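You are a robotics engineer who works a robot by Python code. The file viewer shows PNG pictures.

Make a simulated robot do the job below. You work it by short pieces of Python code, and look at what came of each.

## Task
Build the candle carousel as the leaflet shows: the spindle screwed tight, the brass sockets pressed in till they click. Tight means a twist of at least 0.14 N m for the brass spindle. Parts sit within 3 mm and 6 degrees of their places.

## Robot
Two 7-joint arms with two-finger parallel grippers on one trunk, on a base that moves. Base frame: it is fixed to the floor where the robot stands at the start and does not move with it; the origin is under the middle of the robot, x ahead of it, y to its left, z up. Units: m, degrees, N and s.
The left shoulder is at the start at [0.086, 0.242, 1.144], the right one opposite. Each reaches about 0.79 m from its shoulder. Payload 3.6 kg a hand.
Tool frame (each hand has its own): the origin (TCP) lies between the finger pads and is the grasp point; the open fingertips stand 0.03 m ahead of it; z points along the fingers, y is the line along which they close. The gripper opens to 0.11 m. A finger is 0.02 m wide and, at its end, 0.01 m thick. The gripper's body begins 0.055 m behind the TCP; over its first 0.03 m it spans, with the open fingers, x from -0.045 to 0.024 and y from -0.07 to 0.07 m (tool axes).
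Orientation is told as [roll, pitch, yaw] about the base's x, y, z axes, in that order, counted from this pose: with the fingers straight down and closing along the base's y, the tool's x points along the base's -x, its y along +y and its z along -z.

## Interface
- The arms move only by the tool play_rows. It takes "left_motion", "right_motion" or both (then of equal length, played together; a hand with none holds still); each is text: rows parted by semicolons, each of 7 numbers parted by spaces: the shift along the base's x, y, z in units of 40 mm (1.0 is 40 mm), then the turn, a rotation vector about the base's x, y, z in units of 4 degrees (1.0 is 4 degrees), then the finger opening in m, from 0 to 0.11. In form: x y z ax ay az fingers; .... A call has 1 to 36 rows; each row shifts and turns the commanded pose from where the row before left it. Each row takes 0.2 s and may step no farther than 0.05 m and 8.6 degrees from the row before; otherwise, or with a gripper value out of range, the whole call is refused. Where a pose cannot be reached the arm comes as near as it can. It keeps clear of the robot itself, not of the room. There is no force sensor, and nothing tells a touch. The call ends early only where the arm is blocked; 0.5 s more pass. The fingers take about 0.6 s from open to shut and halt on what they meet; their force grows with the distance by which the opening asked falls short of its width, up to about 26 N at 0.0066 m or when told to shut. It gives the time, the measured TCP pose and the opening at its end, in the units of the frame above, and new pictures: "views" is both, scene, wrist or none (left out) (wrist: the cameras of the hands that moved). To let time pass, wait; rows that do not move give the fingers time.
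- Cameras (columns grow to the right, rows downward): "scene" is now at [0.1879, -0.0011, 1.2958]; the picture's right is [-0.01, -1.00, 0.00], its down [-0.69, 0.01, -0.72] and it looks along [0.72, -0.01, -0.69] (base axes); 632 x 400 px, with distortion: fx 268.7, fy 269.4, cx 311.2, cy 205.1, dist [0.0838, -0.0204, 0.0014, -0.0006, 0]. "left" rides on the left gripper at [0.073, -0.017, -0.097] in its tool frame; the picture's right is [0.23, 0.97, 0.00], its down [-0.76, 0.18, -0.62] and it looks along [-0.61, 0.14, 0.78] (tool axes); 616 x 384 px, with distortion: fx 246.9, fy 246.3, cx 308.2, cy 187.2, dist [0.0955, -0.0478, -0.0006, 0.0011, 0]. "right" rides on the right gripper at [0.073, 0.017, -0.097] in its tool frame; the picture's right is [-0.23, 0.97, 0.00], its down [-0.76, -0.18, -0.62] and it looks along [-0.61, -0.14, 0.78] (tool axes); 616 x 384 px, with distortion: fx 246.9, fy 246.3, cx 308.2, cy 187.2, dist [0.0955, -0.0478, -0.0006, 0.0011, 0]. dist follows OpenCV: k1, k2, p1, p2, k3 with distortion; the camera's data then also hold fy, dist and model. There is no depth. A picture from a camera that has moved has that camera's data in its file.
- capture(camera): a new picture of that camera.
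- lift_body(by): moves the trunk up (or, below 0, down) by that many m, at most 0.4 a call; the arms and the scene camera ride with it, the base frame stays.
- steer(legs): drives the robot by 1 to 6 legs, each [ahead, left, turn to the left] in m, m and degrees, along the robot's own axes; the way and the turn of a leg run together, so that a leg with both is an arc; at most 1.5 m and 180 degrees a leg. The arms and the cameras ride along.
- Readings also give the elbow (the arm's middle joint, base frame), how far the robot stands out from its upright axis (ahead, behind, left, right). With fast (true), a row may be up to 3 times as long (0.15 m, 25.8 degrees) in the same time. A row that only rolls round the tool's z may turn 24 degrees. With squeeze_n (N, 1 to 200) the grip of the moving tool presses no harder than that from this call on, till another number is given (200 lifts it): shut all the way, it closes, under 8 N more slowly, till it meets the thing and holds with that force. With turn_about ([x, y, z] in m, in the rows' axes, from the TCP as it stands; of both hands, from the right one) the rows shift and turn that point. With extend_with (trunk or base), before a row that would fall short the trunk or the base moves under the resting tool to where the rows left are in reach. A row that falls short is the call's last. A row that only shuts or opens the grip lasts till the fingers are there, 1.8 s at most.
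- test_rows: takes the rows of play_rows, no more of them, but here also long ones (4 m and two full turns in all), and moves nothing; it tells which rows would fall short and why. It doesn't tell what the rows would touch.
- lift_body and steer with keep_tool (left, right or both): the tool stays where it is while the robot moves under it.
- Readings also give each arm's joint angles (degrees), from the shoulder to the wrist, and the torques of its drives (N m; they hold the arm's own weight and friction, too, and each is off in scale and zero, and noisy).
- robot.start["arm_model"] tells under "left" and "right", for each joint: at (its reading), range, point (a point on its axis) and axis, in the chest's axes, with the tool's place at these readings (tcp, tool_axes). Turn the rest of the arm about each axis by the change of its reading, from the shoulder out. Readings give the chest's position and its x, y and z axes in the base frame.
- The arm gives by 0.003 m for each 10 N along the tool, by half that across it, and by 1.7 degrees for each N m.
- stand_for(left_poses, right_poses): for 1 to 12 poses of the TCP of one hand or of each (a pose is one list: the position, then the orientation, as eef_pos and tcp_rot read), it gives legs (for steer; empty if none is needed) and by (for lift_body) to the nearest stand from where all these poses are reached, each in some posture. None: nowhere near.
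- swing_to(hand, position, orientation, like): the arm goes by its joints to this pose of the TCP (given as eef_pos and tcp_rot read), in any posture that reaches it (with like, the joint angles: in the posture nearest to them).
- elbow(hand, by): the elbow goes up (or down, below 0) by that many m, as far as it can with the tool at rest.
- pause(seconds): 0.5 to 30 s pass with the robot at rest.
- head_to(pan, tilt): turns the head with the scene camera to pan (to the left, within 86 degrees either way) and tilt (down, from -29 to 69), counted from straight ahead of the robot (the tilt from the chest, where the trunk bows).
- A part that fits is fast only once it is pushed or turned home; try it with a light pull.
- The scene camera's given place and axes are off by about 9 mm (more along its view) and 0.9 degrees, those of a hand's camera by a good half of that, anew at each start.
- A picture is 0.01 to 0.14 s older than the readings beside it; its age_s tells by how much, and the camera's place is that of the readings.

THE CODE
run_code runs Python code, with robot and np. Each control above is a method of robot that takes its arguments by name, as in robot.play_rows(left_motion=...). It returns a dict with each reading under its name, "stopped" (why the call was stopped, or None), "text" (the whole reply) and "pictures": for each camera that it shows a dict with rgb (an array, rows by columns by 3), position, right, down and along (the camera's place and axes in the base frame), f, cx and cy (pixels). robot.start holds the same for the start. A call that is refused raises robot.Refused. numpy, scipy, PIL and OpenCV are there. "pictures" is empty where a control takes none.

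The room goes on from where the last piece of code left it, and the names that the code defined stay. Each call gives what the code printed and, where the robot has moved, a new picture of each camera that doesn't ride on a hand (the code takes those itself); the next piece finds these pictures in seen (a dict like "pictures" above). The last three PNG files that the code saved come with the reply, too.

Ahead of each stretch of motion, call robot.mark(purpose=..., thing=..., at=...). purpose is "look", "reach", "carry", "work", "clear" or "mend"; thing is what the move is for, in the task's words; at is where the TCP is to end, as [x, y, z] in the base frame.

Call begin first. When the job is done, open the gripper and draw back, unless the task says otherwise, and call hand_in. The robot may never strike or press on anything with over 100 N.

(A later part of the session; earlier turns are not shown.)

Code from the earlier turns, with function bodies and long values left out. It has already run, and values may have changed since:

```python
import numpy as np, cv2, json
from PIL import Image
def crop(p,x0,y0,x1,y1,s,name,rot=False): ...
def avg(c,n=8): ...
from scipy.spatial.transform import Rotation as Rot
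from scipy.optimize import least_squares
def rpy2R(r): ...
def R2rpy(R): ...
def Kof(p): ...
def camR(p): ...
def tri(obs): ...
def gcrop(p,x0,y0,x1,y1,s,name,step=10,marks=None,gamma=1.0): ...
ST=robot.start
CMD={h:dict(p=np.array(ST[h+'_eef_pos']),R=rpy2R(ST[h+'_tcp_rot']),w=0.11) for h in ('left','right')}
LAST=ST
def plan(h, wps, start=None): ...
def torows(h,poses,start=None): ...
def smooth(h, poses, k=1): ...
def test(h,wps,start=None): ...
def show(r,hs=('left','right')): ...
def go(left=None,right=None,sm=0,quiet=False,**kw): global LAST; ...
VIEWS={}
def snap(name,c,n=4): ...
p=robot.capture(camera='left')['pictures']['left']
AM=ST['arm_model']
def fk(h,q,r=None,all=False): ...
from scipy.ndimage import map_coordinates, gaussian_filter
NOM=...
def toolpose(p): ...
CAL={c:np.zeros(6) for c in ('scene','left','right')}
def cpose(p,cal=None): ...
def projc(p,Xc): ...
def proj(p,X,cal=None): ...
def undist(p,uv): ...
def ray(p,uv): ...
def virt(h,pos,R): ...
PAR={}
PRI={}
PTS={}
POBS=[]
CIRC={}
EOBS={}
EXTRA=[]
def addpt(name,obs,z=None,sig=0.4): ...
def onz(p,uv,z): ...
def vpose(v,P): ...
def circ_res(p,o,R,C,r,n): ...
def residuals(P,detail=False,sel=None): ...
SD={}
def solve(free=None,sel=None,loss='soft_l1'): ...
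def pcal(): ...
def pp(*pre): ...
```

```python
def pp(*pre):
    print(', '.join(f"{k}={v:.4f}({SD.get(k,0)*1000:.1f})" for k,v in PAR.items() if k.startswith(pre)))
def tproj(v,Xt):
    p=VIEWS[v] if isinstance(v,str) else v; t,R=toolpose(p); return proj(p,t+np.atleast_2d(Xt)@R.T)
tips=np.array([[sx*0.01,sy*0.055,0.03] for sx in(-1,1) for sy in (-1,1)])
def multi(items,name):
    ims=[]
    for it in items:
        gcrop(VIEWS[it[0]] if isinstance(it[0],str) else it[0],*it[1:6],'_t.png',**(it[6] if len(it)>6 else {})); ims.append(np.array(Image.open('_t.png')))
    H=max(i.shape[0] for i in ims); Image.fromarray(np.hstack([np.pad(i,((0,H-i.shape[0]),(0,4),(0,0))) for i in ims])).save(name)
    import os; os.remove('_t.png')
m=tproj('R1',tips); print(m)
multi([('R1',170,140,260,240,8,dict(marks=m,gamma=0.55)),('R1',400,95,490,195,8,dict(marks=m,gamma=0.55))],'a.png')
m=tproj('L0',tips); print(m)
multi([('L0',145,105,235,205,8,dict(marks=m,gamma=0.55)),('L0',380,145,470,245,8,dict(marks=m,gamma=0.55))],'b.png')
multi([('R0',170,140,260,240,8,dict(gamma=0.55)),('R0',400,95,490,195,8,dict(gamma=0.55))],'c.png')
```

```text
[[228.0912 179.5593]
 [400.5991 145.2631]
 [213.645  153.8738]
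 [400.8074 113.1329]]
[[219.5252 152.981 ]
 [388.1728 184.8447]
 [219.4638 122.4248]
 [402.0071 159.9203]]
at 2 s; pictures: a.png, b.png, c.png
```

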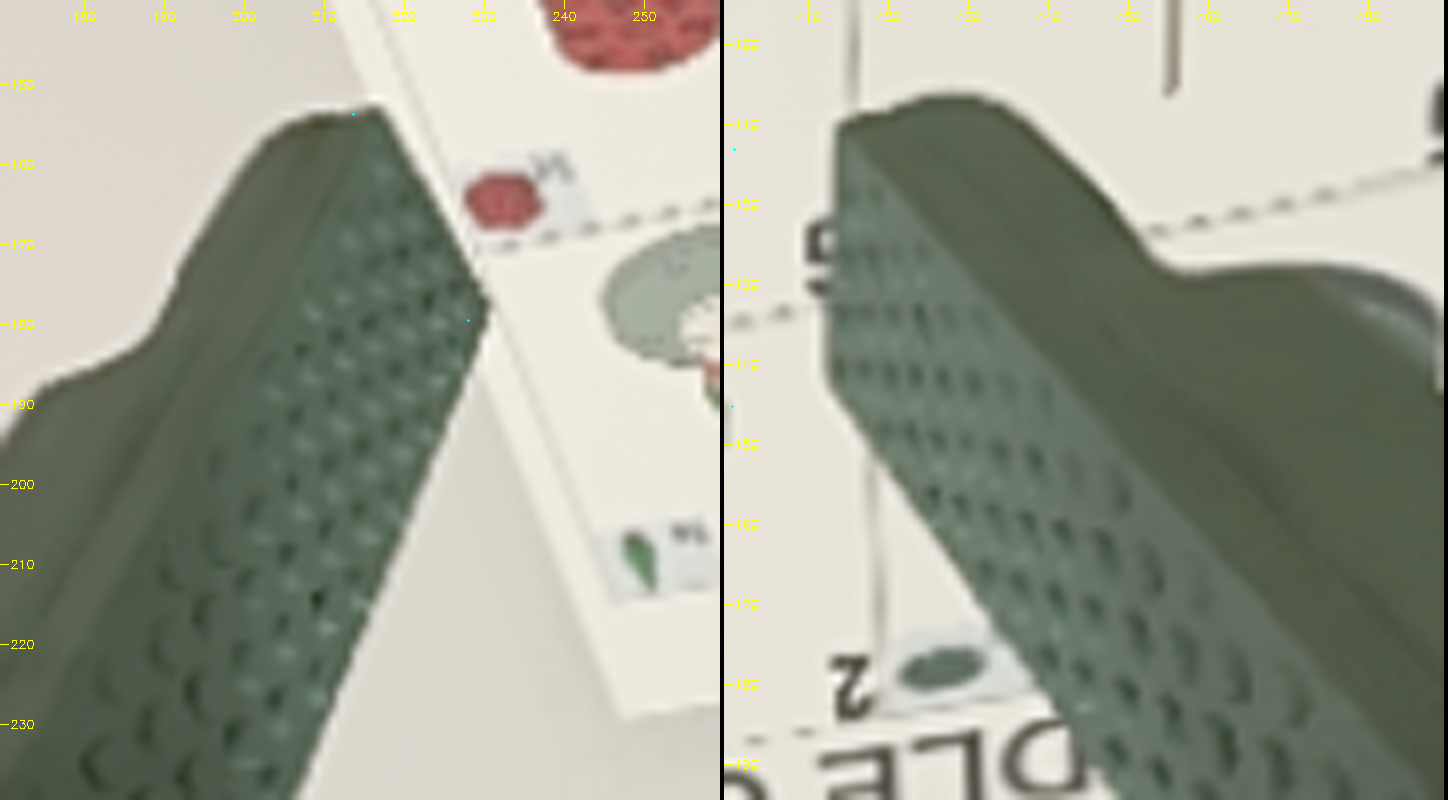

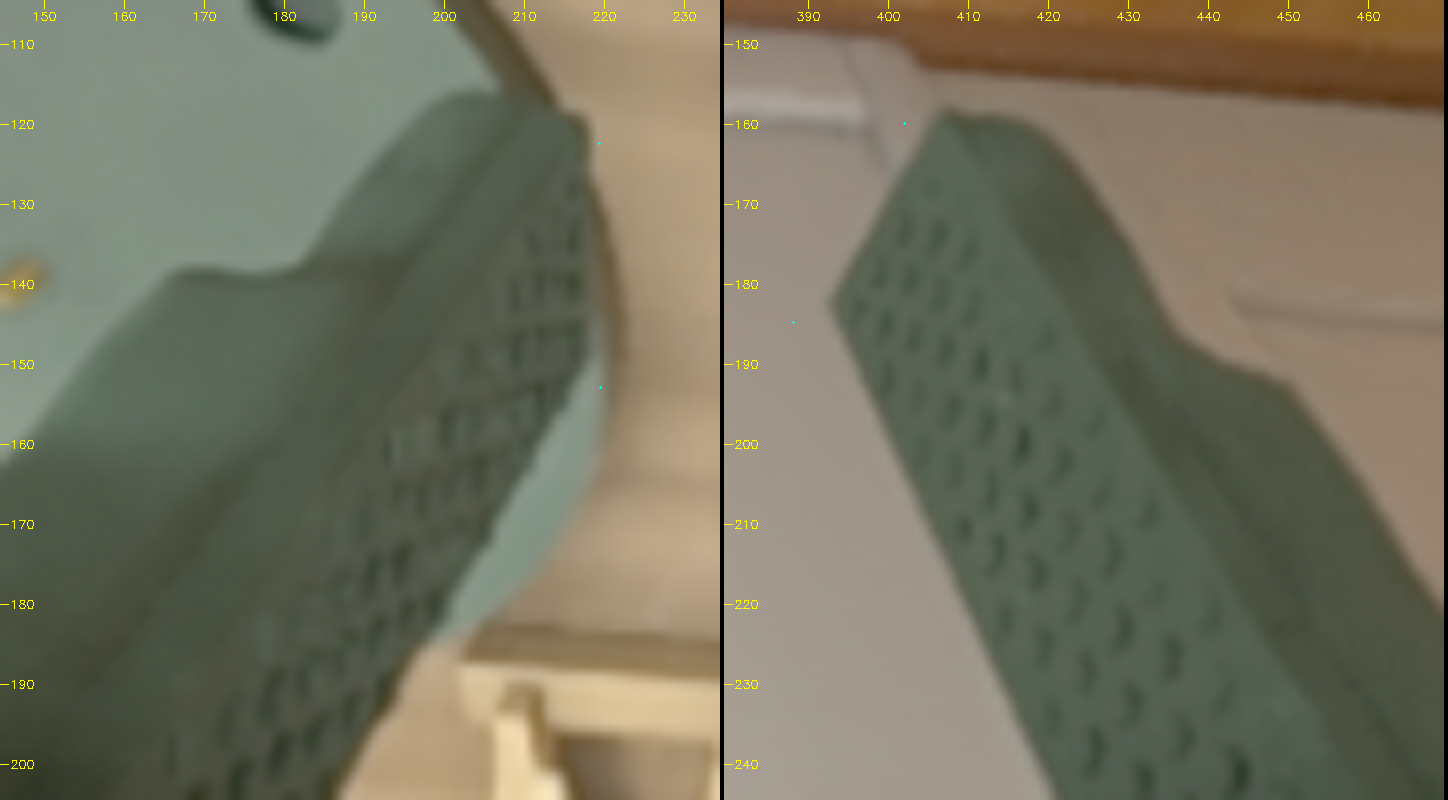

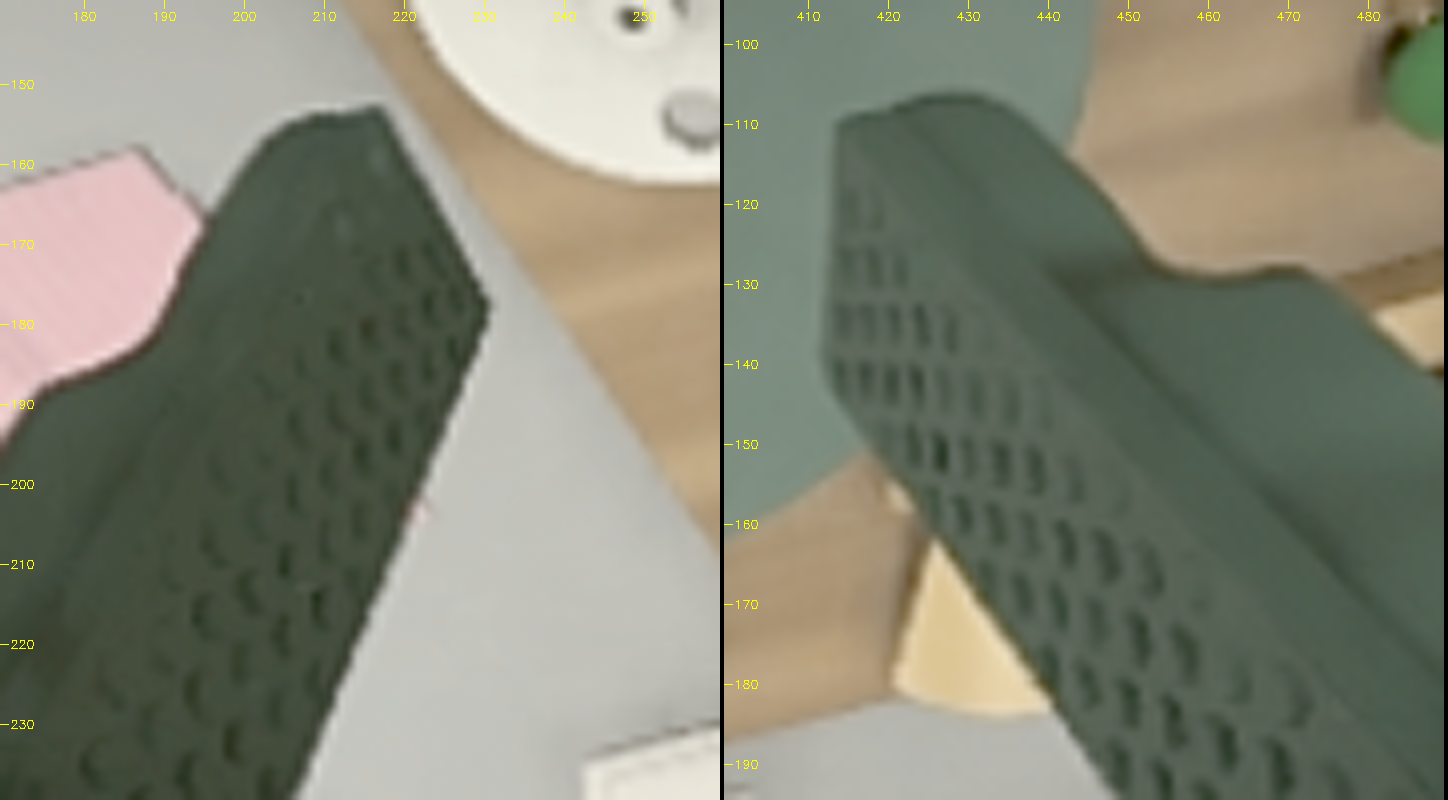

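```python
def blob(v,uv,r,dark=True,ch=None,frac=0.5):
    p=VIEWS[v] if isinstance(v,str) else v; g=p['rgb'].astype(float); g=g.mean(2) if ch is None else g@np.array(ch,float)
    if not dark: g=-g
    u,w=uv
    for _ in range(3):
        yy,xx=np.mgrid[0:g.shape[0],0:g.shape[1]]; d=np.hypot(xx-u,yy-w); m=d<r
        bg=np.median(g[(d>=r)&(d<r+1.5)]); lo=np.percentile(g[m],15); wt=np.clip((bg-g)/(bg-lo)/frac-0.5,0,1)*m
        u,w=(wt*xx).sum()/wt.sum(),(wt*yy).sum()/wt.sum()
    return np.array([u,w])
scr={'right':[blob('R0',uv,r,ch=[0,1,0]) for uv,r in (((123.3,291.3),13),((199.8,279.8),13),((411.8,249.3),15),((521.3,235.8),18))],
     'left':[blob('L0',uv,r,ch=[0,1,0]) for uv,r in (((143.8,242.3),16),((239.8,254.3),14),((435.3,281.8),13),((507.8,292.8),13))]}
print(scr)
tipuv={'right':[(230.8,177.8),(412.0,142.0),(217.2,152.4),(413.6,109.6)],'left':[(218.0,149.6),(392.3,182.6),(217.7,119.0),(406.8,157.6)]}
PAR.update({'f.x':0.01,'f.z':0.03,'f.y':0.0549,'f.x0':0.,'scr.x':0.024,'scr.z':-0.065,'scr.y1':0.028,'scr.y2':0.052})
PRI.update({'f.x':(0.01,0.001),'f.z':(0.03,0.002),'f.y':(0.0549,0.0004),'f.x0':(0,0.0002)})
def toolcam(h,P):
    d=np.array([P[f'{h}.{i}'] for i in range(6)]); n=NOM[h]; return n['t']+n['R']@d[:3],n['R']@cv2.Rodrigues(d[3:])[0]
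def fingres(P):
    out=[]
    for h,v in (('left','L0'),('right','R0')):
        o,R=toolcam(h,P)
        X=np.array([[P['f.x0']+sx*P['f.x'],sy*P['f.y'],P['f.z']] for sx in(-1,1) for sy in (-1,1)])
        out.append(((projc(VIEWS[v],(X-o)@R)-tipuv[h])/0.4).ravel())
        X=np.array([[P['scr.x'],y,P['scr.z']] for y in (-P['scr.y2'],-P['scr.y1'],P['scr.y1'],P['scr.y2'])])
        out.append(((projc(VIEWS[v],(X-o)@R)-np.array(scr[h]))/0.7).ravel())
    return np.concatenate(out)
EXTRA.append(fingres)
solve(); pcal(); pp('f.','scr','bz','h','sptip','board'); print(fingres(PAR).round(1))
for h in ('left','right'): print(toolcam(h,PAR)[0])
```

```text
{'right': [array([123.7459, 291.4468]), array([200.0366, 279.5934]), array([412.0231, 249.4482]), array([520.9828, 235.8741])], 'left': [array([143.875 , 242.0205]), array([240.0272, 253.7854]), array([435.2104, 282.3396]), array([507.2041, 293.4175])]}
cost 19.0 n 275
scene [ 0.3 10.2  4.2] [ 0.93  0.15 -0.99] sd [2.1 2.7 1.2] [0.27 0.18 0.1 ]
left [-2.6  1.2 -5.5] [-0.02 -0.23  0.21] sd [0.3 1.4 1.2] [0.22 0.1  0.08]
right [-3.7  2.7 -1.1] [-0.7   0.35  0.23] sd [0.3 1.4 1.2] [0.24 0.1  0.07]
hNL.x=0.4560(1.9), hNL.y=0.0452(0.5), bz=0.8305(2.0), hNR.x=0.4719(1.9), hNR.y=-0.0844(0.7), hFR.x=0.6017(2.6), hFR.y=-0.0693(0.8), hFL.x=0.5863(2.8), hFL.y=0.0611(1.1), hubc.x=0.4679(2.2), hubc.y=0.3133(1.4), hubc.z=0.8312(2.6), hub8.x=0.8595(8.8), hub8.y=-0.3073(2.7), hub8.z=0.9274(3.4), sptip.x=0.6763(1.8), sptip.y=-0.0439(1.3), sptip.z=1.0133(1.3), boardNR.x=0.4487(3.2), boardNR.y=-0.3259(3.9), boardz=0.8048(5.9), boardNL.x=0.3670(2.5), boardNL.y=0.3533(3.3), f.x=0.0097(0.1), f.z=0.0272(1.9), f.y=0.0555(0.5), f.x0=0.0000(0.2), scr.x=0.0238(0.6), scr.z=-0.0661(1.6), scr.y1=0.0249(0.4), scr.y2=0.0453(0.7)
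[ 0.3 -0.3  0.4  0.4  0.6 -0.3 -0.5  1.  -0.3  0.6 -0.3  0.3 -0.1 -0.6  0.2 -0.8  1.2  0.6  0.3 -0.6 -0.2  0.1  0.1 -0.6 -0.4  0.5  0.2  0.1  0.1 -0.1 -0.7
 -0.1]
[ 0.0748 -0.0201 -0.1021]
[ 0.0725  0.0131 -0.0995]
at 2 s; pictures: none, as the robot has not moved
```

```python
# re-anchor my commanded pose on the camera-derived tool pose
def true(h):
    p=robot.capture(camera=h)['pictures'][h]; p['cam']=h; return toolpose(p)
for h,nm in (('left','L0'),('right','R0')):
    t,R=toolpose(VIEWS[nm]); off=t-np.array(ST[h+'_eef_pos']); CMD[h]['p']=CMD[h]['p']+off
    CMD[h]['R']=(CMD[h]['R']@rpy2R(ST[h+'_tcp_rot']).T)@R
def show(r,hs=('left','right')):
    print('t',r['t'],'stopped',r['stopped'],'chest',r['chest position'])
    for h in hs:
        t,R=true(h); e=(t-CMD[h]['p'])*1000; er=np.degrees(Rot.from_matrix(R@CMD[h]['R'].T).as_rotvec())
        print(' ',h,t,R2rpy(R).round(2),'w',r[h+'_width'],'err mm',e.round(2),'deg',er.round(2),'| reading-cam',((np.array(r[h+'_eef_pos'])-t)*1000).round(1),'\n     q',r[h+'_joint angles'],'tau',r[h+'_joint torques'],[l for l in r['text'].split('\n') if l.startswith(h+' joints allow')])
wp=[dict(p=[0.64,-0.13,1.075],R=[0,-20,28],w=0.08),dict(p=[0.676,-0.044,1.062],R=[0,0,50],w=0.05)]
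test('right',wp)
robot.mark(purpose='reach',thing='brass spindle',at=[0.676,-0.044,0.985])
r=go(right=wp,sm=1)
p=snap('R2','right',6)
gcrop(p,0,0,616,300,2,'a.png',50,marks=proj(p,[PTS[k](PAR) for k in ('sptip','sC','sD','hFR','hFL','hNL','hNR')]))
```

```text
9 rows: right hand would fall short: row 5, 6, 7, 8, 9 (row 5: joint 7 at its end (1 is at the shoulder); short by 0.017 m and 6.0 degrees; no clear posture reaches the last pose from here; it does with the base 0.1 m ahead and 0.0 to the left; it does with the tool turned by [23.0, -19.0, 0.0] degrees about the base axes; with extend_with the robot looks for a place from which the rows are in reach)
t 3.8 stopped None chest [0.067, 0.0005, 1.1469]
  right [ 0.6327 -0.1428  1.0685] [ -0.59 -24.61  24.38] w 0.0799 err mm [-43.3  -98.75   6.47] deg [ 14.53 -20.12 -25.35] | reading-cam [ 0.2 -0.6 -0.5] 
     q [131.6, 27.0, -120.8, 83.0, -89.9, 67.1, -172.7] tau [17.23, -0.22, 5.96, -1.97, -0.3, -0.34, 0.04] ["right joints allow a turn about the tool's z of: [340.0, 0.0]"]
at 4 s; pictures: scene, a.png
```

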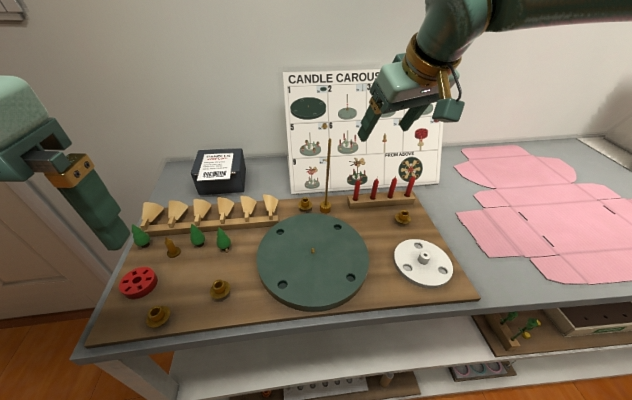

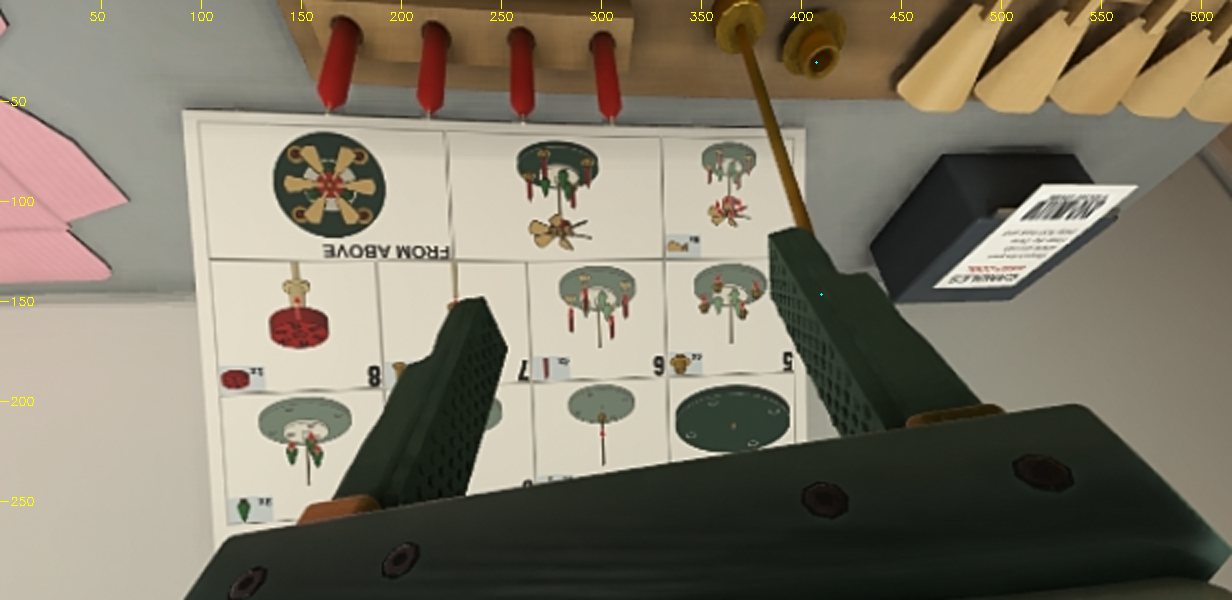

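```python
print(LAST['text'])
t,R=true('right'); CMD['right']=dict(p=t,R=R,w=0.08)
rp=[[0.676,-0.044,0.985,0,0,0],[0.676,-0.044,1.06,0,0,0],[0.529,-0.012,1.0,0,0,0],[0.675,0.006,0.86,0,0,0],[0.69,-0.11,0.89,0,0,0],[0.70,-0.24,0.89,0,0,0],[0.52,-0.235,0.85,0,-40,0],[0.529,-0.012,0.87,0,-40,40]]
lp=[[0.40,0.25,0.86,0,0,0],[0.60,0.08,0.85,0,0,0],[0.58,0.36,0.85,0,0,0],[0.529,-0.012,1.06,0,0,0]]
print(robot.stand_for(left_poses=lp,right_poses=rp))
print(onz('S1',(71,359),0.80),onz('S1',(630,303),0.80))
```

```text
t: 3.8
left_eef_pos: [0.3461, 0.2261, 1.1196]
left_tcp_rot: [-0.2, 0.0, 0.1]
left_width: 0.1099
left_joint angles: [134.8, 58.1, -91.7, 130.1, 163.9, -122.5, 116.7]
left_joint torques: [8.6, -3.05, 5.66, -2.64, 0.02, 0.07, -0.02]
left_elbow: [0.2448, 0.4908, 1.2496]
right_eef_pos: [0.6329, -0.1434, 1.068]
right_tcp_rot: [-0.6, -24.5, 24.3]
right_width: 0.0799
right_joint angles: [131.6, 27.0, -120.8, 83.0, -89.9, 67.1, -172.7]
right_joint torques: [17.23, -0.22, 5.96, -1.97, -0.3, -0.34, 0.04]
right_elbow: [0.3423, -0.3588, 1.2797]
right hand out of reach, approached as far as the arm can: row 5 (row 5: joint 7 at its end (1 is at the shoulder); short by 0.018 m and 6.0 degrees)
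right joints allow a turn about the tool's z of: [340.0, 0.0]
trunk travel left (down, up): [-0.261, 0.502]
robot x, y, heading: [0.0012, -0.0048, -0.2]
stands out: [0.673, 0.27, 0.554, 0.439]
chest position: [0.067, 0.0005, 1.1469]
chest axes: [[0.9827, -0.0001, -0.1853], [0.0001, 1.0, -0.0002], [0.1853, 0.0002, 0.9827]]
head pan, tilt: [-0.8, 43.8]
{'stopped': None, 'text': 'legs: [[0.075, 0.075, 0.0]]\nby: 0.0', 'legs': [[0.075, 0.075, 0.0]], 'by': 0.0, 'pictures': {}}
[0.3498 0.3664 0.8   ] [ 0.45   -0.5979  0.8   ]
at 4 s; pictures: scene
```

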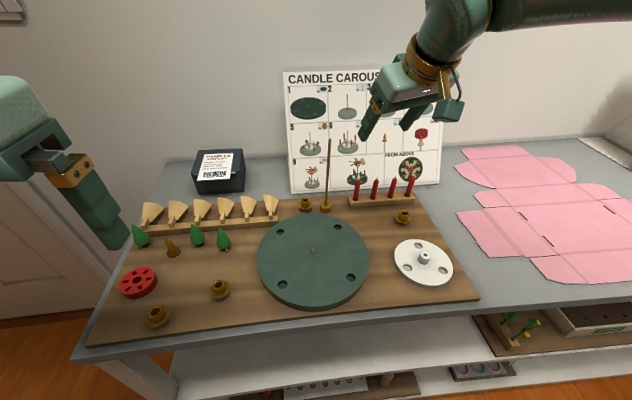

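```python
def fkc(h,q):
    m=AM[h]; Rr=np.eye(3); t=np.zeros(3); J=[]
    for i in range(7):
        a=np.array(m['axis'][i]);a=a/np.linalg.norm(a);pt=np.array(m['point'][i])
        J.append((Rr@pt+t,Rr@a)); Ri=cv2.Rodrigues(a*np.radians(q[i]-m['at'][i]))[0]; t=t+Rr@(pt-Ri@pt); Rr=Rr@Ri
    return Rr@np.array(m['tcp'])+t,Rr@np.array(m['tool_axes']).T,J
def chest_of(r=None,d=(0,0,0)):
    r=r or LAST; C=np.array(r['chest axes']).T; c=np.array(r['chest position']); Z=Rot.from_euler('z',d[2],degrees=True).as_matrix()
    return Z@c+np.array([d[0],d[1],0]),Z@C
def ik(h,pos,R,q0,ch=None,it=60,center=0.0):
    if np.shape(R)==(3,): R=rpy2R(R)
    c,C=ch or chest_of(); pt=C.T@(np.array(pos)-c); Rt=C.T@R; q=np.array(q0,float); lim=np.array(AM[h]['range'])
    for k in range(it):
        p,Rr,J=fkc(h,q); e=np.r_[pt-p,0.25*Rot.from_matrix(Rt@Rr.T).as_rotvec()]
        if np.linalg.norm(e)<2e-4 and not center: break
        Jm=np.array([np.r_[np.cross(a,p-o),0.25*a] for o,a in J]).T
        Jp=Jm.T@np.linalg.inv(Jm@Jm.T+1e-4*np.eye(6)); dq=np.degrees(Jp@e)
        if center and k<it-8:
            x=(q-lim.mean(1))/(np.diff(lim)[:,0]/2); dq+=(np.eye(7)-Jp@Jm)@(-center*x**5)
        dq*=min(1,20/np.abs(dq).max()); q=np.clip(q+dq,lim[:,0],lim[:,1])
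    return q,np.linalg.norm(e)
qr=np.array(LAST['right_joint angles']); ql=np.array(LAST['left_joint angles'])
for d in ((0.05,0.0,7),(0.05,0.04,7),(0.06,0.04,10),(0.075,0.075,0)):
    ch=chest_of(d=d); print(d)
    for P in rp:
        q,e=ik('right',P[:3],P[3:],qr,ch); print('  R',P,q.round(),round(e,4))
    for P in lp:
        q,e=ik('left',P[:3],P[3:],ql,ch); print('  L',P,q.round(),round(e,4))
```

```text
(0.05, 0.0, 7)
  R [0.676, -0.044, 0.985, 0, 0, 0] [ 122.   11. -126.   62.  -81.   88. -160.] 0.0001
  R [0.676, -0.044, 1.06, 0, 0, 0] [ 129.   10. -127.   58.  -79.   98. -167.] 0.0001
  R [0.529, -0.012, 1.0, 0, 0, 0] [ 132.   18. -121.  101.  -85.   79. -126.] 0.0
  R [0.675, 0.006, 0.86, 0, 0, 0] [ 105.    1. -126.   49.  -83.   79. -155.] 0.0001
  R [0.69, -0.11, 0.89, 0, 0, 0] [ 112.   18. -129.   63.  -84.   77. -160.] 0.0
  R [0.7, -0.24, 0.89, 0, 0, 0] [ 114.   33. -131.   64.  -85.   78. -172.] 0.0054
  R [0.52, -0.235, 0.85, 0, -40, 0] [ 120.   56. -147.  138. -164.   76.  -85.] 0.0919
  R [0.529, -0.012, 0.87, 0, -40, 40] [ 108.   32. -125.  125. -164.   59. -107.] 0.0144
  L [0.4, 0.25, 0.86, 0, 0, 0] [ 89.  54. -97. 130. 104. -99. 101.] 0.0
  L [0.6, 0.08, 0.85, 0, 0, 0] [  89.    6.  -91.   67.  111. -101.   85.] 0.0
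  L [0.58, 0.36, 0.85, 0, 0, 0] [ 86.  44. -85.  80. 111. -99.  60.] 0.0001
  L [0.529, -0.012, 1.06, 0, 0, 0] [ 117.   -2.  -91.   76.  143. -113.  108.] 0.0
(0.05, 0.04, 7)
  R [0.676, -0.044, 0.985, 0, 0, 0] [ 123.   17. -128.   67.  -82.   87. -161.] 0.0
  R [0.676, -0.044, 1.06, 0, 0, 0] [ 130.   16. -128.   63.  -80.   96. -168.] 0.0001
  R [0.529, -0.012, 1.0, 0, 0, 0] [ 134.   24. -123.  106.  -86.   79. -128.] 0.0
  R [0.675, 0.006, 0.86, 0, 0, 0] [ 107.    8. -127.   57.  -84.   76. -154.] 0.0
  R [0.69, -0.11, 0.89, 0, 0, 0] [ 114.   24. -130.   66.  -84.   76. -162.] 0.0002
  R [0.7, -0.24, 0.89, 0, 0, 0] [ 113.   38. -129.   63.  -88.   80. -172.] 0.0262
  R [0.52, -0.235, 0.85, 0, -40, 0] [ 120.   71. -147.  137. -164.   70.  -97.] 0.0955
  R [0.529, -0.012, 0.87, 0, -40, 40] [ 104.   43. -122.  128. -164.   58. -115.] 0.0148
  L [0.4, 0.25, 0.86, 0, 0, 0] [ 90.  46. -98. 129. 105. -99. 108.] 0.0
  L [0.6, 0.08, 0.85, 0, 0, 0] [  89.   -0.  -91.   61.  111. -100.   86.] 0.0001
  L [0.58, 0.36, 0.85, 0, 0, 0] [  86.   41.  -86.   82.  110. -100.   66.] 0.0001
  L [0.529, -0.012, 1.06, 0, 0, 0] [ 117.   -9.  -91.   68.  144. -113.  107.] 0.0
(0.06, 0.04, 10)
  R [0.676, -0.044, 0.985, 0, 0, 0] [ 126.   23. -129.   76.  -83.   85. -155.] 0.0
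  R [0.676, -0.044, 1.06, 0, 0, 0] [ 133.   22. -129.   72.  -81.   94. -163.] 0.0
  R [0.529, -0.012, 1.0, 0, 0, 0] [ 136.   29. -125.  112.  -87.   78. -124.] 0.0
  R [0.675, 0.006, 0.86, 0, 0, 0] [ 110.   15. -128.   67.  -86.   73. -147.] 0.0
  R [0.69, -0.11, 0.89, 0, 0, 0] [ 116.   30. -132.   75.  -86.   74. -157.] 0.0
  R [0.7, -0.24, 0.89, 0, 0, 0] [ 118.   44. -135.   72.  -87.   76. -172.] 0.0071
  R [0.52, -0.235, 0.85, 0, -40, 0] [ 120.   80. -147.  142. -164.   73. -103.] 0.1109
  R [0.529, -0.012, 0.87, 0, -40, 40] [ 102.   48. -121.  133. -164.   63. -116.] 0.0348
  L [0.4, 0.25, 0.86, 0, 0, 0] [  90.   42.  -98.  128.  105. -100.  108.] 0.0
  L [0.6, 0.08, 0.85, 0, 0, 0] [  89.   -4.  -91.   59.  111. -100.   85.] 0.0002
  L [0.58, 0.36, 0.85, 0, 0, 0] [  86.   37.  -86.   82.  110. -101.   66.] 0.0001
  L [0.529, -0.012, 1.06, 0, 0, 0] [ 117.  -13.  -91.   66.  144. -113.  106.] 0.0
(0.075, 0.075, 0)
  R [0.676, -0.044, 0.985, 0, 0, 0] [ 123.   13. -126.   68.  -82.   86. -163.] 0.0
  R [0.676, -0.044, 1.06, 0, 0, 0] [ 130.   12. -126.   64.  -80.   96. -170.] 0.0
  R [0.529, -0.012, 1.0, 0, 0, 0] [ 134.   22. -121.  108.  -86.   78. -130.] 0.0
  R [0.675, 0.006, 0.86, 0, 0, 0] [ 108.    5. -126.   59.  -85.   75. -155.] 0.0
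  R [0.69, -0.11, 0.89, 0, 0, 0] [ 113.   19. -129.   66.  -84.   76. -165.] 0.0001
  R [0.7, -0.24, 0.89, 0, 0, 0] [ 111.   32. -126.   61.  -89.   81. -172.] 0.044
  R [0.52, -0.235, 0.85, 0, -40, 0] [ 113.   71. -139.  135. -164.   65. -103.] 0.0831
  R [0.529, -0.012, 0.87, 0, -40, 40] [ 103.   41. -121.  129. -164.   56. -119.] 0.0078
  L [0.4, 0.25, 0.86, 0, 0, 0] [  91.   49. -103.  139.  101.  -98.  122.] 0.0
  L [0.6, 0.08, 0.85, 0, 0, 0] [ 90.   8. -94.  76. 111. -99.  99.] 0.0
  L [0.58, 0.36, 0.85, 0, 0, 0] [ 86.  53. -90.  99. 109. -97.  77.] 0.0
  L [0.529, -0.012, 1.06, 0, 0, 0] [ 119.   -4.  -93.   77.  144. -110.  116.] 0.0
at 4 s; pictures: none, as the robot has not moved
```

```python
robot.mark(purpose='reach',thing='brass spindle',at=[0.676,-0.044,0.985])
r=robot.steer(legs=[[0.055,0.018,7]]); LAST=r; print(r['text'])
for h in ('left','right'):
    t,R=true(h); CMD[h]=dict(p=t,R=R,w=CMD[h]['w']); print(h,t,R2rpy(R))
snap('S2','scene',8); snap('L2','left',8); snap('R3','right',6)
allp=lambda: np.array([f(PAR) for f in PTS.values()])
gcrop(VIEWS['S2'],80,100,560,400,3,'a.png',20,marks=proj('S2',allp()))
gcrop(VIEWS['L2'],0,0,400,260,4,'b.png',20,marks=proj('L2',allp()))
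gcrop(VIEWS['R3'],0,0,616,300,2,'c.png',50,marks=proj('R3',allp()))
```

```text
t: 5.2
left_eef_pos: [0.3676, 0.2852, 1.1187]
left_tcp_rot: [0.1, 0.0, 7.0]
left_width: 0.1099
left_joint angles: [134.7, 58.1, -91.7, 130.2, 163.9, -122.5, 116.7]
left_joint torques: [9.15, -3.52, 5.34, -2.45, -0.07, 0.03, 0.0]
left_elbow: [0.2372, 0.5402, 1.2487]
right_eef_pos: [0.6982, -0.0476, 1.07]
right_tcp_rot: [-0.6, -24.6, 31.2]
right_width: 0.0799
right_joint angles: [131.5, 27.0, -120.8, 83.0, -90.0, 67.1, -172.7]
right_joint torques: [17.57, -1.01, 6.08, -2.34, -0.24, -0.5, 0.05]
right_elbow: [0.4363, -0.3, 1.2772]
trunk travel left (down, up): [-0.261, 0.502]
robot x, y, heading: [0.0503, 0.0207, 6.8]
stands out: [0.672, 0.312, 0.553, 0.44]
chest position: [0.1196, 0.028, 1.1474]
chest axes: [[0.9758, 0.1172, -0.1844], [-0.1191, 0.9929, 0.0007], [0.1832, 0.0213, 0.9828]]
head pan, tilt: [-0.8, 43.8]
left [0.3684 0.2857 1.1189] [-0.0357 -0.0223  6.8575]
right [ 0.6975 -0.0479  1.0685] [ -0.6045 -24.613   31.2333]
at 5 s; pictures: scene, a.png, b.png, c.png
```

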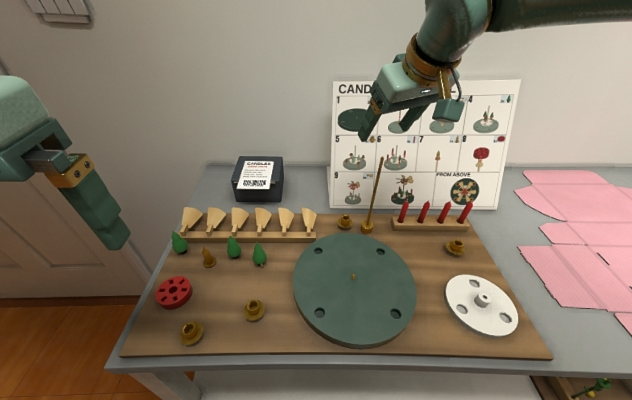

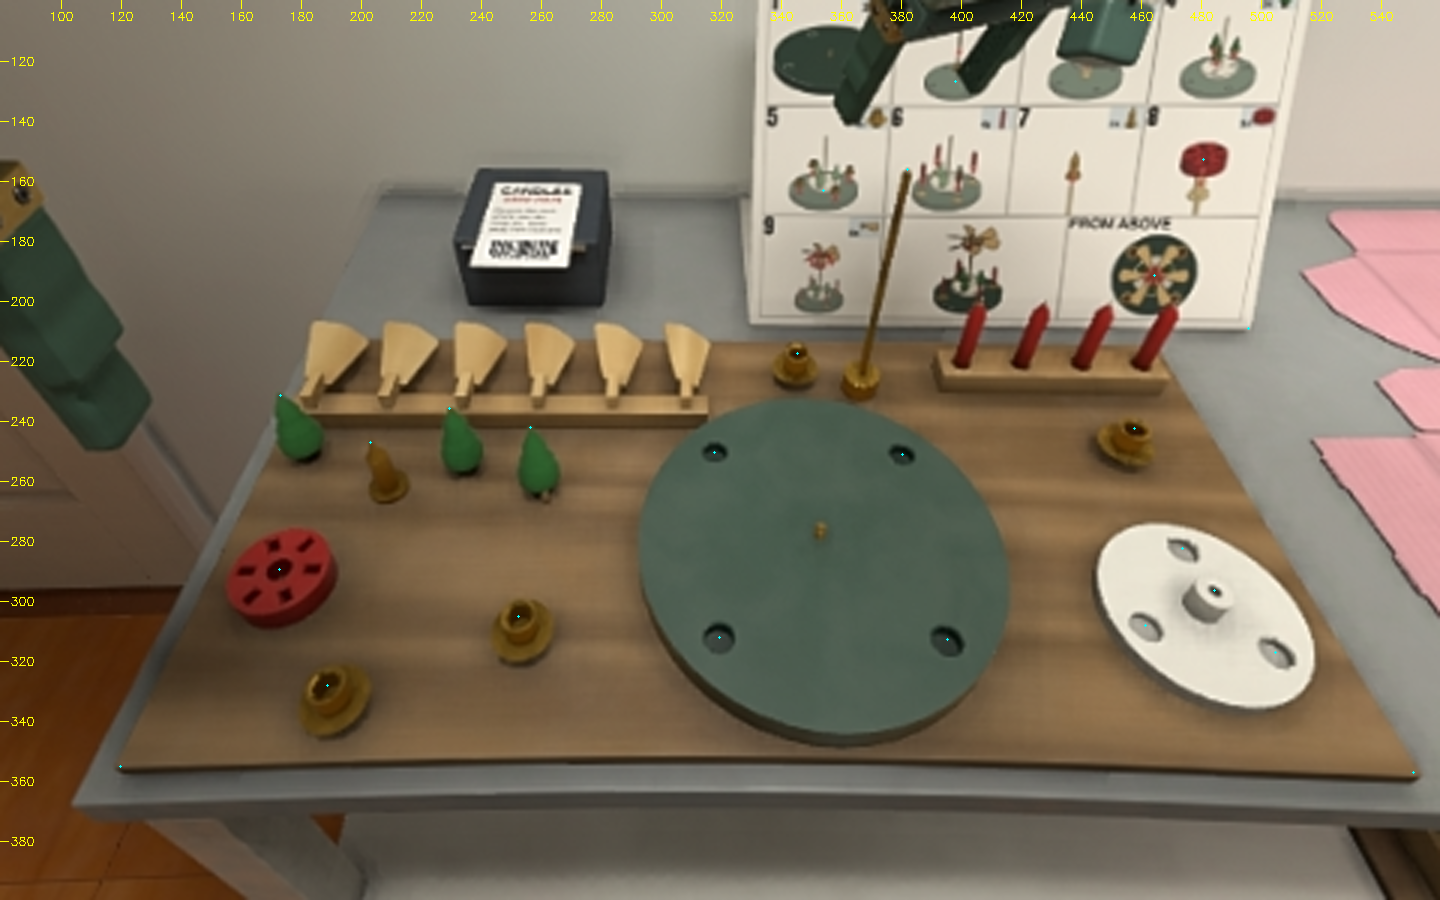

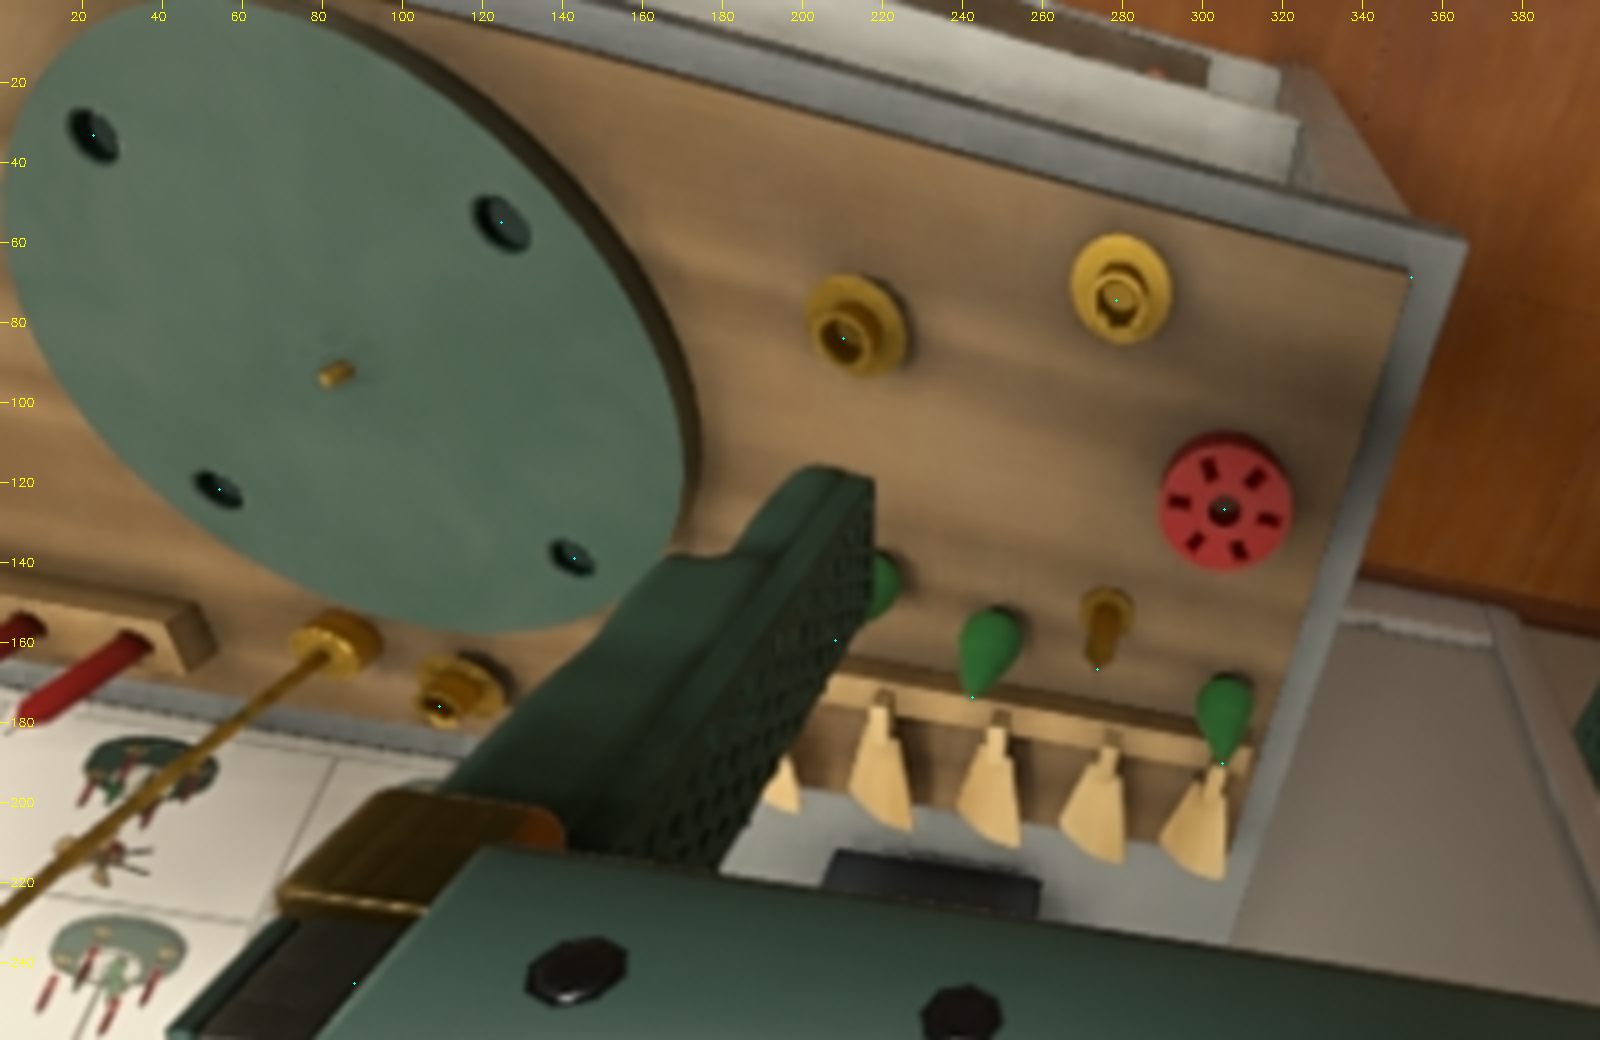

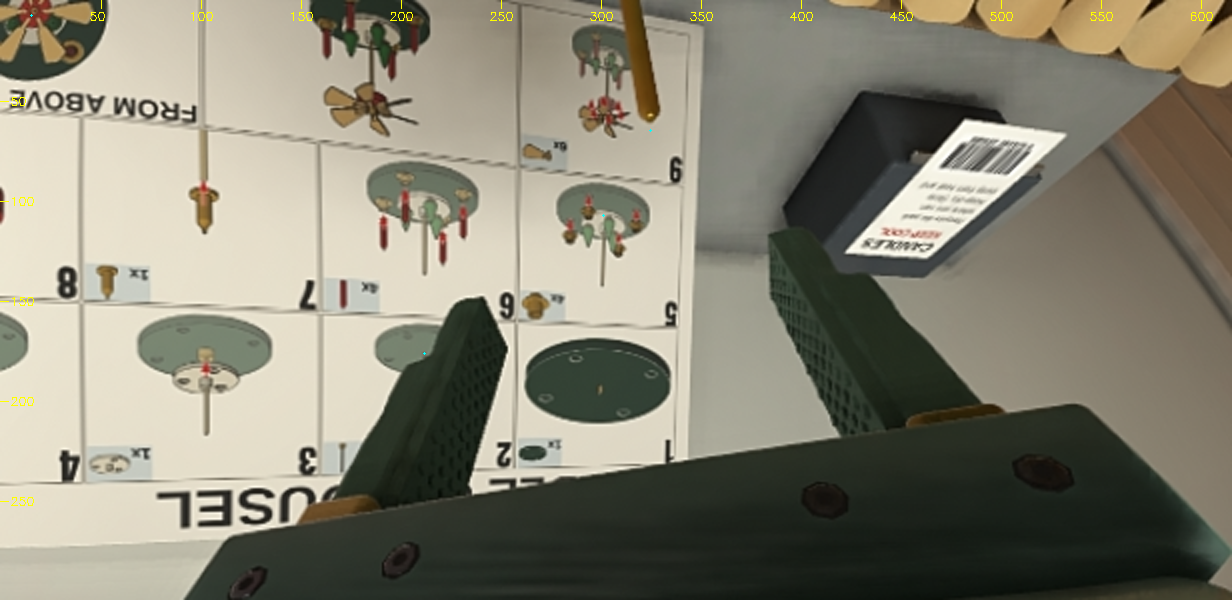

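```python
a=VIEWS['R3']['rgb']; src=np.float32([[477,137.5],[422,127],[482,60],[532,66.5]]); dst=np.float32([[0,0],[400,0],[400,520],[0,520]])
Image.fromarray(cv2.warpPerspective(a,cv2.getPerspectiveTransform(src,dst),(400,520),flags=cv2.INTER_CUBIC)).save('a.png')
def gripmask(p):
    return None
def edges(name,v,rng=2.0,n=None,arc=None,sig=None,mode=None,excl=None,store=True,minstr=5):
    p=VIEWS[v]; C,r=CIRC[name](PAR); C=np.array(C)
    th=np.linspace(0,2*np.pi,64,endpoint=False); uv=proj(p,C+r*np.c_[np.cos(th),np.sin(th),0*th])
    per=np.linalg.norm(np.diff(uv,axis=0),axis=1).sum(); n=n or int(np.clip(per/1.5,14,90))
    th=np.linspace(0,2*np.pi,n,endpoint=False)
    if arc is not None:
        o,_=cpose(p); a0=np.arctan2(o[1]-C[1],o[0]-C[0]); dd=np.abs((th-a0+np.pi)%(2*np.pi)-np.pi); th=th[(dd>=np.radians(arc[0]))&(dd<=np.radians(arc[1]))]
    f=lambda t:proj(p,C+r*np.c_[np.cos(t),np.sin(t),0*t])
    uv=f(th); T=f(th+0.01)-f(th-0.01); N=np.c_[T[:,1],-T[:,0]]; N/=np.linalg.norm(N,axis=1)[:,None]
    N*=np.sign(((uv-proj(p,C))*N).sum(1))[:,None]
    if '_f' not in p: p['_f']=p['rgb'].astype(np.float32)
    s=np.arange(-rng-0.6,rng+0.61,0.1); pts=[]
    for q,nn in zip(uv,N):
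        if not(3<q[0]<p['rgb'].shape[1]-4 and 3<q[1]<p['rgb'].shape[0]-4): continue
        if excl is not None and excl(q): continue
        xy=(q+s[:,None]*nn).astype(np.float32)
        pr=np.stack([map_coordinates(p['_f'][...,c],[xy[:,1],xy[:,0]],order=1) for c in range(3)],1)
        g=pr[10:]-pr[:-10]; ss=s[5:-5]
        gm=np.linalg.norm(g,axis=1) if mode is None else g@np.array(mode,float)
        gm=gaussian_filter(gm,2,mode='nearest'); i=gm.argmax()
        if i in(0,len(gm)-1) or gm[i]<minstr: continue
        lo,hi=max(0,i-8),min(len(gm),i+9); w=np.clip(gm[lo:hi]-0.6*gm[i],0,None); pts.append(q+nn*(w@ss[lo:hi]/w.sum()))
    pts=np.array(pts)
    if len(pts)<5: EOBS.pop((name,v),None); return np.zeros((0,2))
    if store: EOBS[(name,v)]=(undist(p,pts),sig or 0.22*np.sqrt(max(1,len(pts)/10)))
    return pts
def fingerex(v,w,pad=0.004):
    p=VIEWS[v]
    if p['cam']=='scene': return None
    o,R=toolcam(p['cam'],PAR); hulls=[]
    for sy in(-1,1):
        X=[[sx*(0.01+pad),sy*y,z] for sx in(-1,1) for y,z in((w/2-pad,0.03+pad),(w/2+0.012+pad,0.03+pad),(w/2-pad,-0.06),(w/2+0.022+pad,-0.06),(w/2+0.018+pad,0.0))]
        hulls.append(cv2.convexHull(projc(p,(np.array(X)-o)@R).astype(np.float32)))
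    X=[[x,y,z] for x in(-0.03,0.026) for y in(-0.07,0.07) for z in(-0.053,-0.07)]
    hulls.append(cv2.convexHull(projc(p,(np.array(X)-o)@R).astype(np.float32)))
    return lambda q:any(cv2.pointPolygonTest(h,(float(q[0]),float(q[1])),False)>=0 for h in hulls)
PAR.update({'b.x':0.529,'b.y':-0.012,'b.R':0.115,'b.hR':0.092,'b.hr':0.009,'b.a':np.radians(6.8),'d.x':PAR['discc.x'],'d.y':PAR['discc.y'],'d.R':0.058,'hub.R':0.026,'hub.r':0.006,'s.r':0.0065})
def bhole(P,k,pre='b'): 
    a=P[pre+'.a']+np.radians(45+90*k); return np.array([P[pre+'.x']+P['b.hR']*np.cos(a),P[pre+'.y']+P['b.hR']*np.sin(a),P['bz']])
for k,nm in enumerate(('hFL','hNL','hNR','hFR')):
    PTS[nm]=lambda P,k=k:bhole(P,k); PAR.pop(nm+'.x');PAR.pop(nm+'.y')
    CIRC[nm]=lambda P,k=k:(bhole(P,k),P['b.hr'])
CIRC['base']=lambda P:([P['b.x'],P['b.y'],P['bz']],P['b.R'])
CIRC['disc']=lambda P:([P['discc.x'],P['discc.y'],P['dz']],P['d.R']); PAR.pop('d.x');PAR.pop('d.y')
CIRC['hub']=lambda P:([P['hubc.x'],P['hubc.y'],P['hubc.z']],P['hub.R'])
solve(); pp('b')
for v in ('S1','S2'):
    X=onz(v,{'S1':(256.3,258),'S2':(292.5,283)}[v],PAR['bz']); print(np.hypot(X[0]-PAR['b.x'],X[1]-PAR['b.y']))
X=onz('S1',(393.5,254),PAR['dz']); print(np.hypot(X[0]-PAR['discc.x'],X[1]-PAR['discc.y']))
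X=onz('S1',(143,266.3),PAR['hubc.z']); print(np.hypot(X[0]-PAR['hubc.x'],X[1]-PAR['hubc.y']))
X=onz('S1',(277.2,284.5),PAR['bz']); print(np.linalg.norm(X-bhole(PAR,1)))
gcrop(VIEWS['R3'],290,20,360,80,8,'b.png')
gcrop(VIEWS['R2'],340,0,440,60,8,'c.png')
```

```text
cost 19.5 n 277
bz=0.8307(1.9), boardNR.x=0.4484(3.1), boardNR.y=-0.3258(3.9), boardz=0.8051(5.9), boardNL.x=0.3668(2.4), boardNL.y=0.3532(3.3), b.x=0.5286(2.0), b.y=-0.0119(0.5), b.R=0.1150(1000.0), b.hR=0.0925(0.5), b.hr=0.0090(1000.0), b.a=0.1195(3.0)
0.11529469271210557
0.11520992501659119
0.056814986863214095
0.028425215696347216
0.00952373850259612
at 5 s; pictures: a.png, b.png, c.png
```

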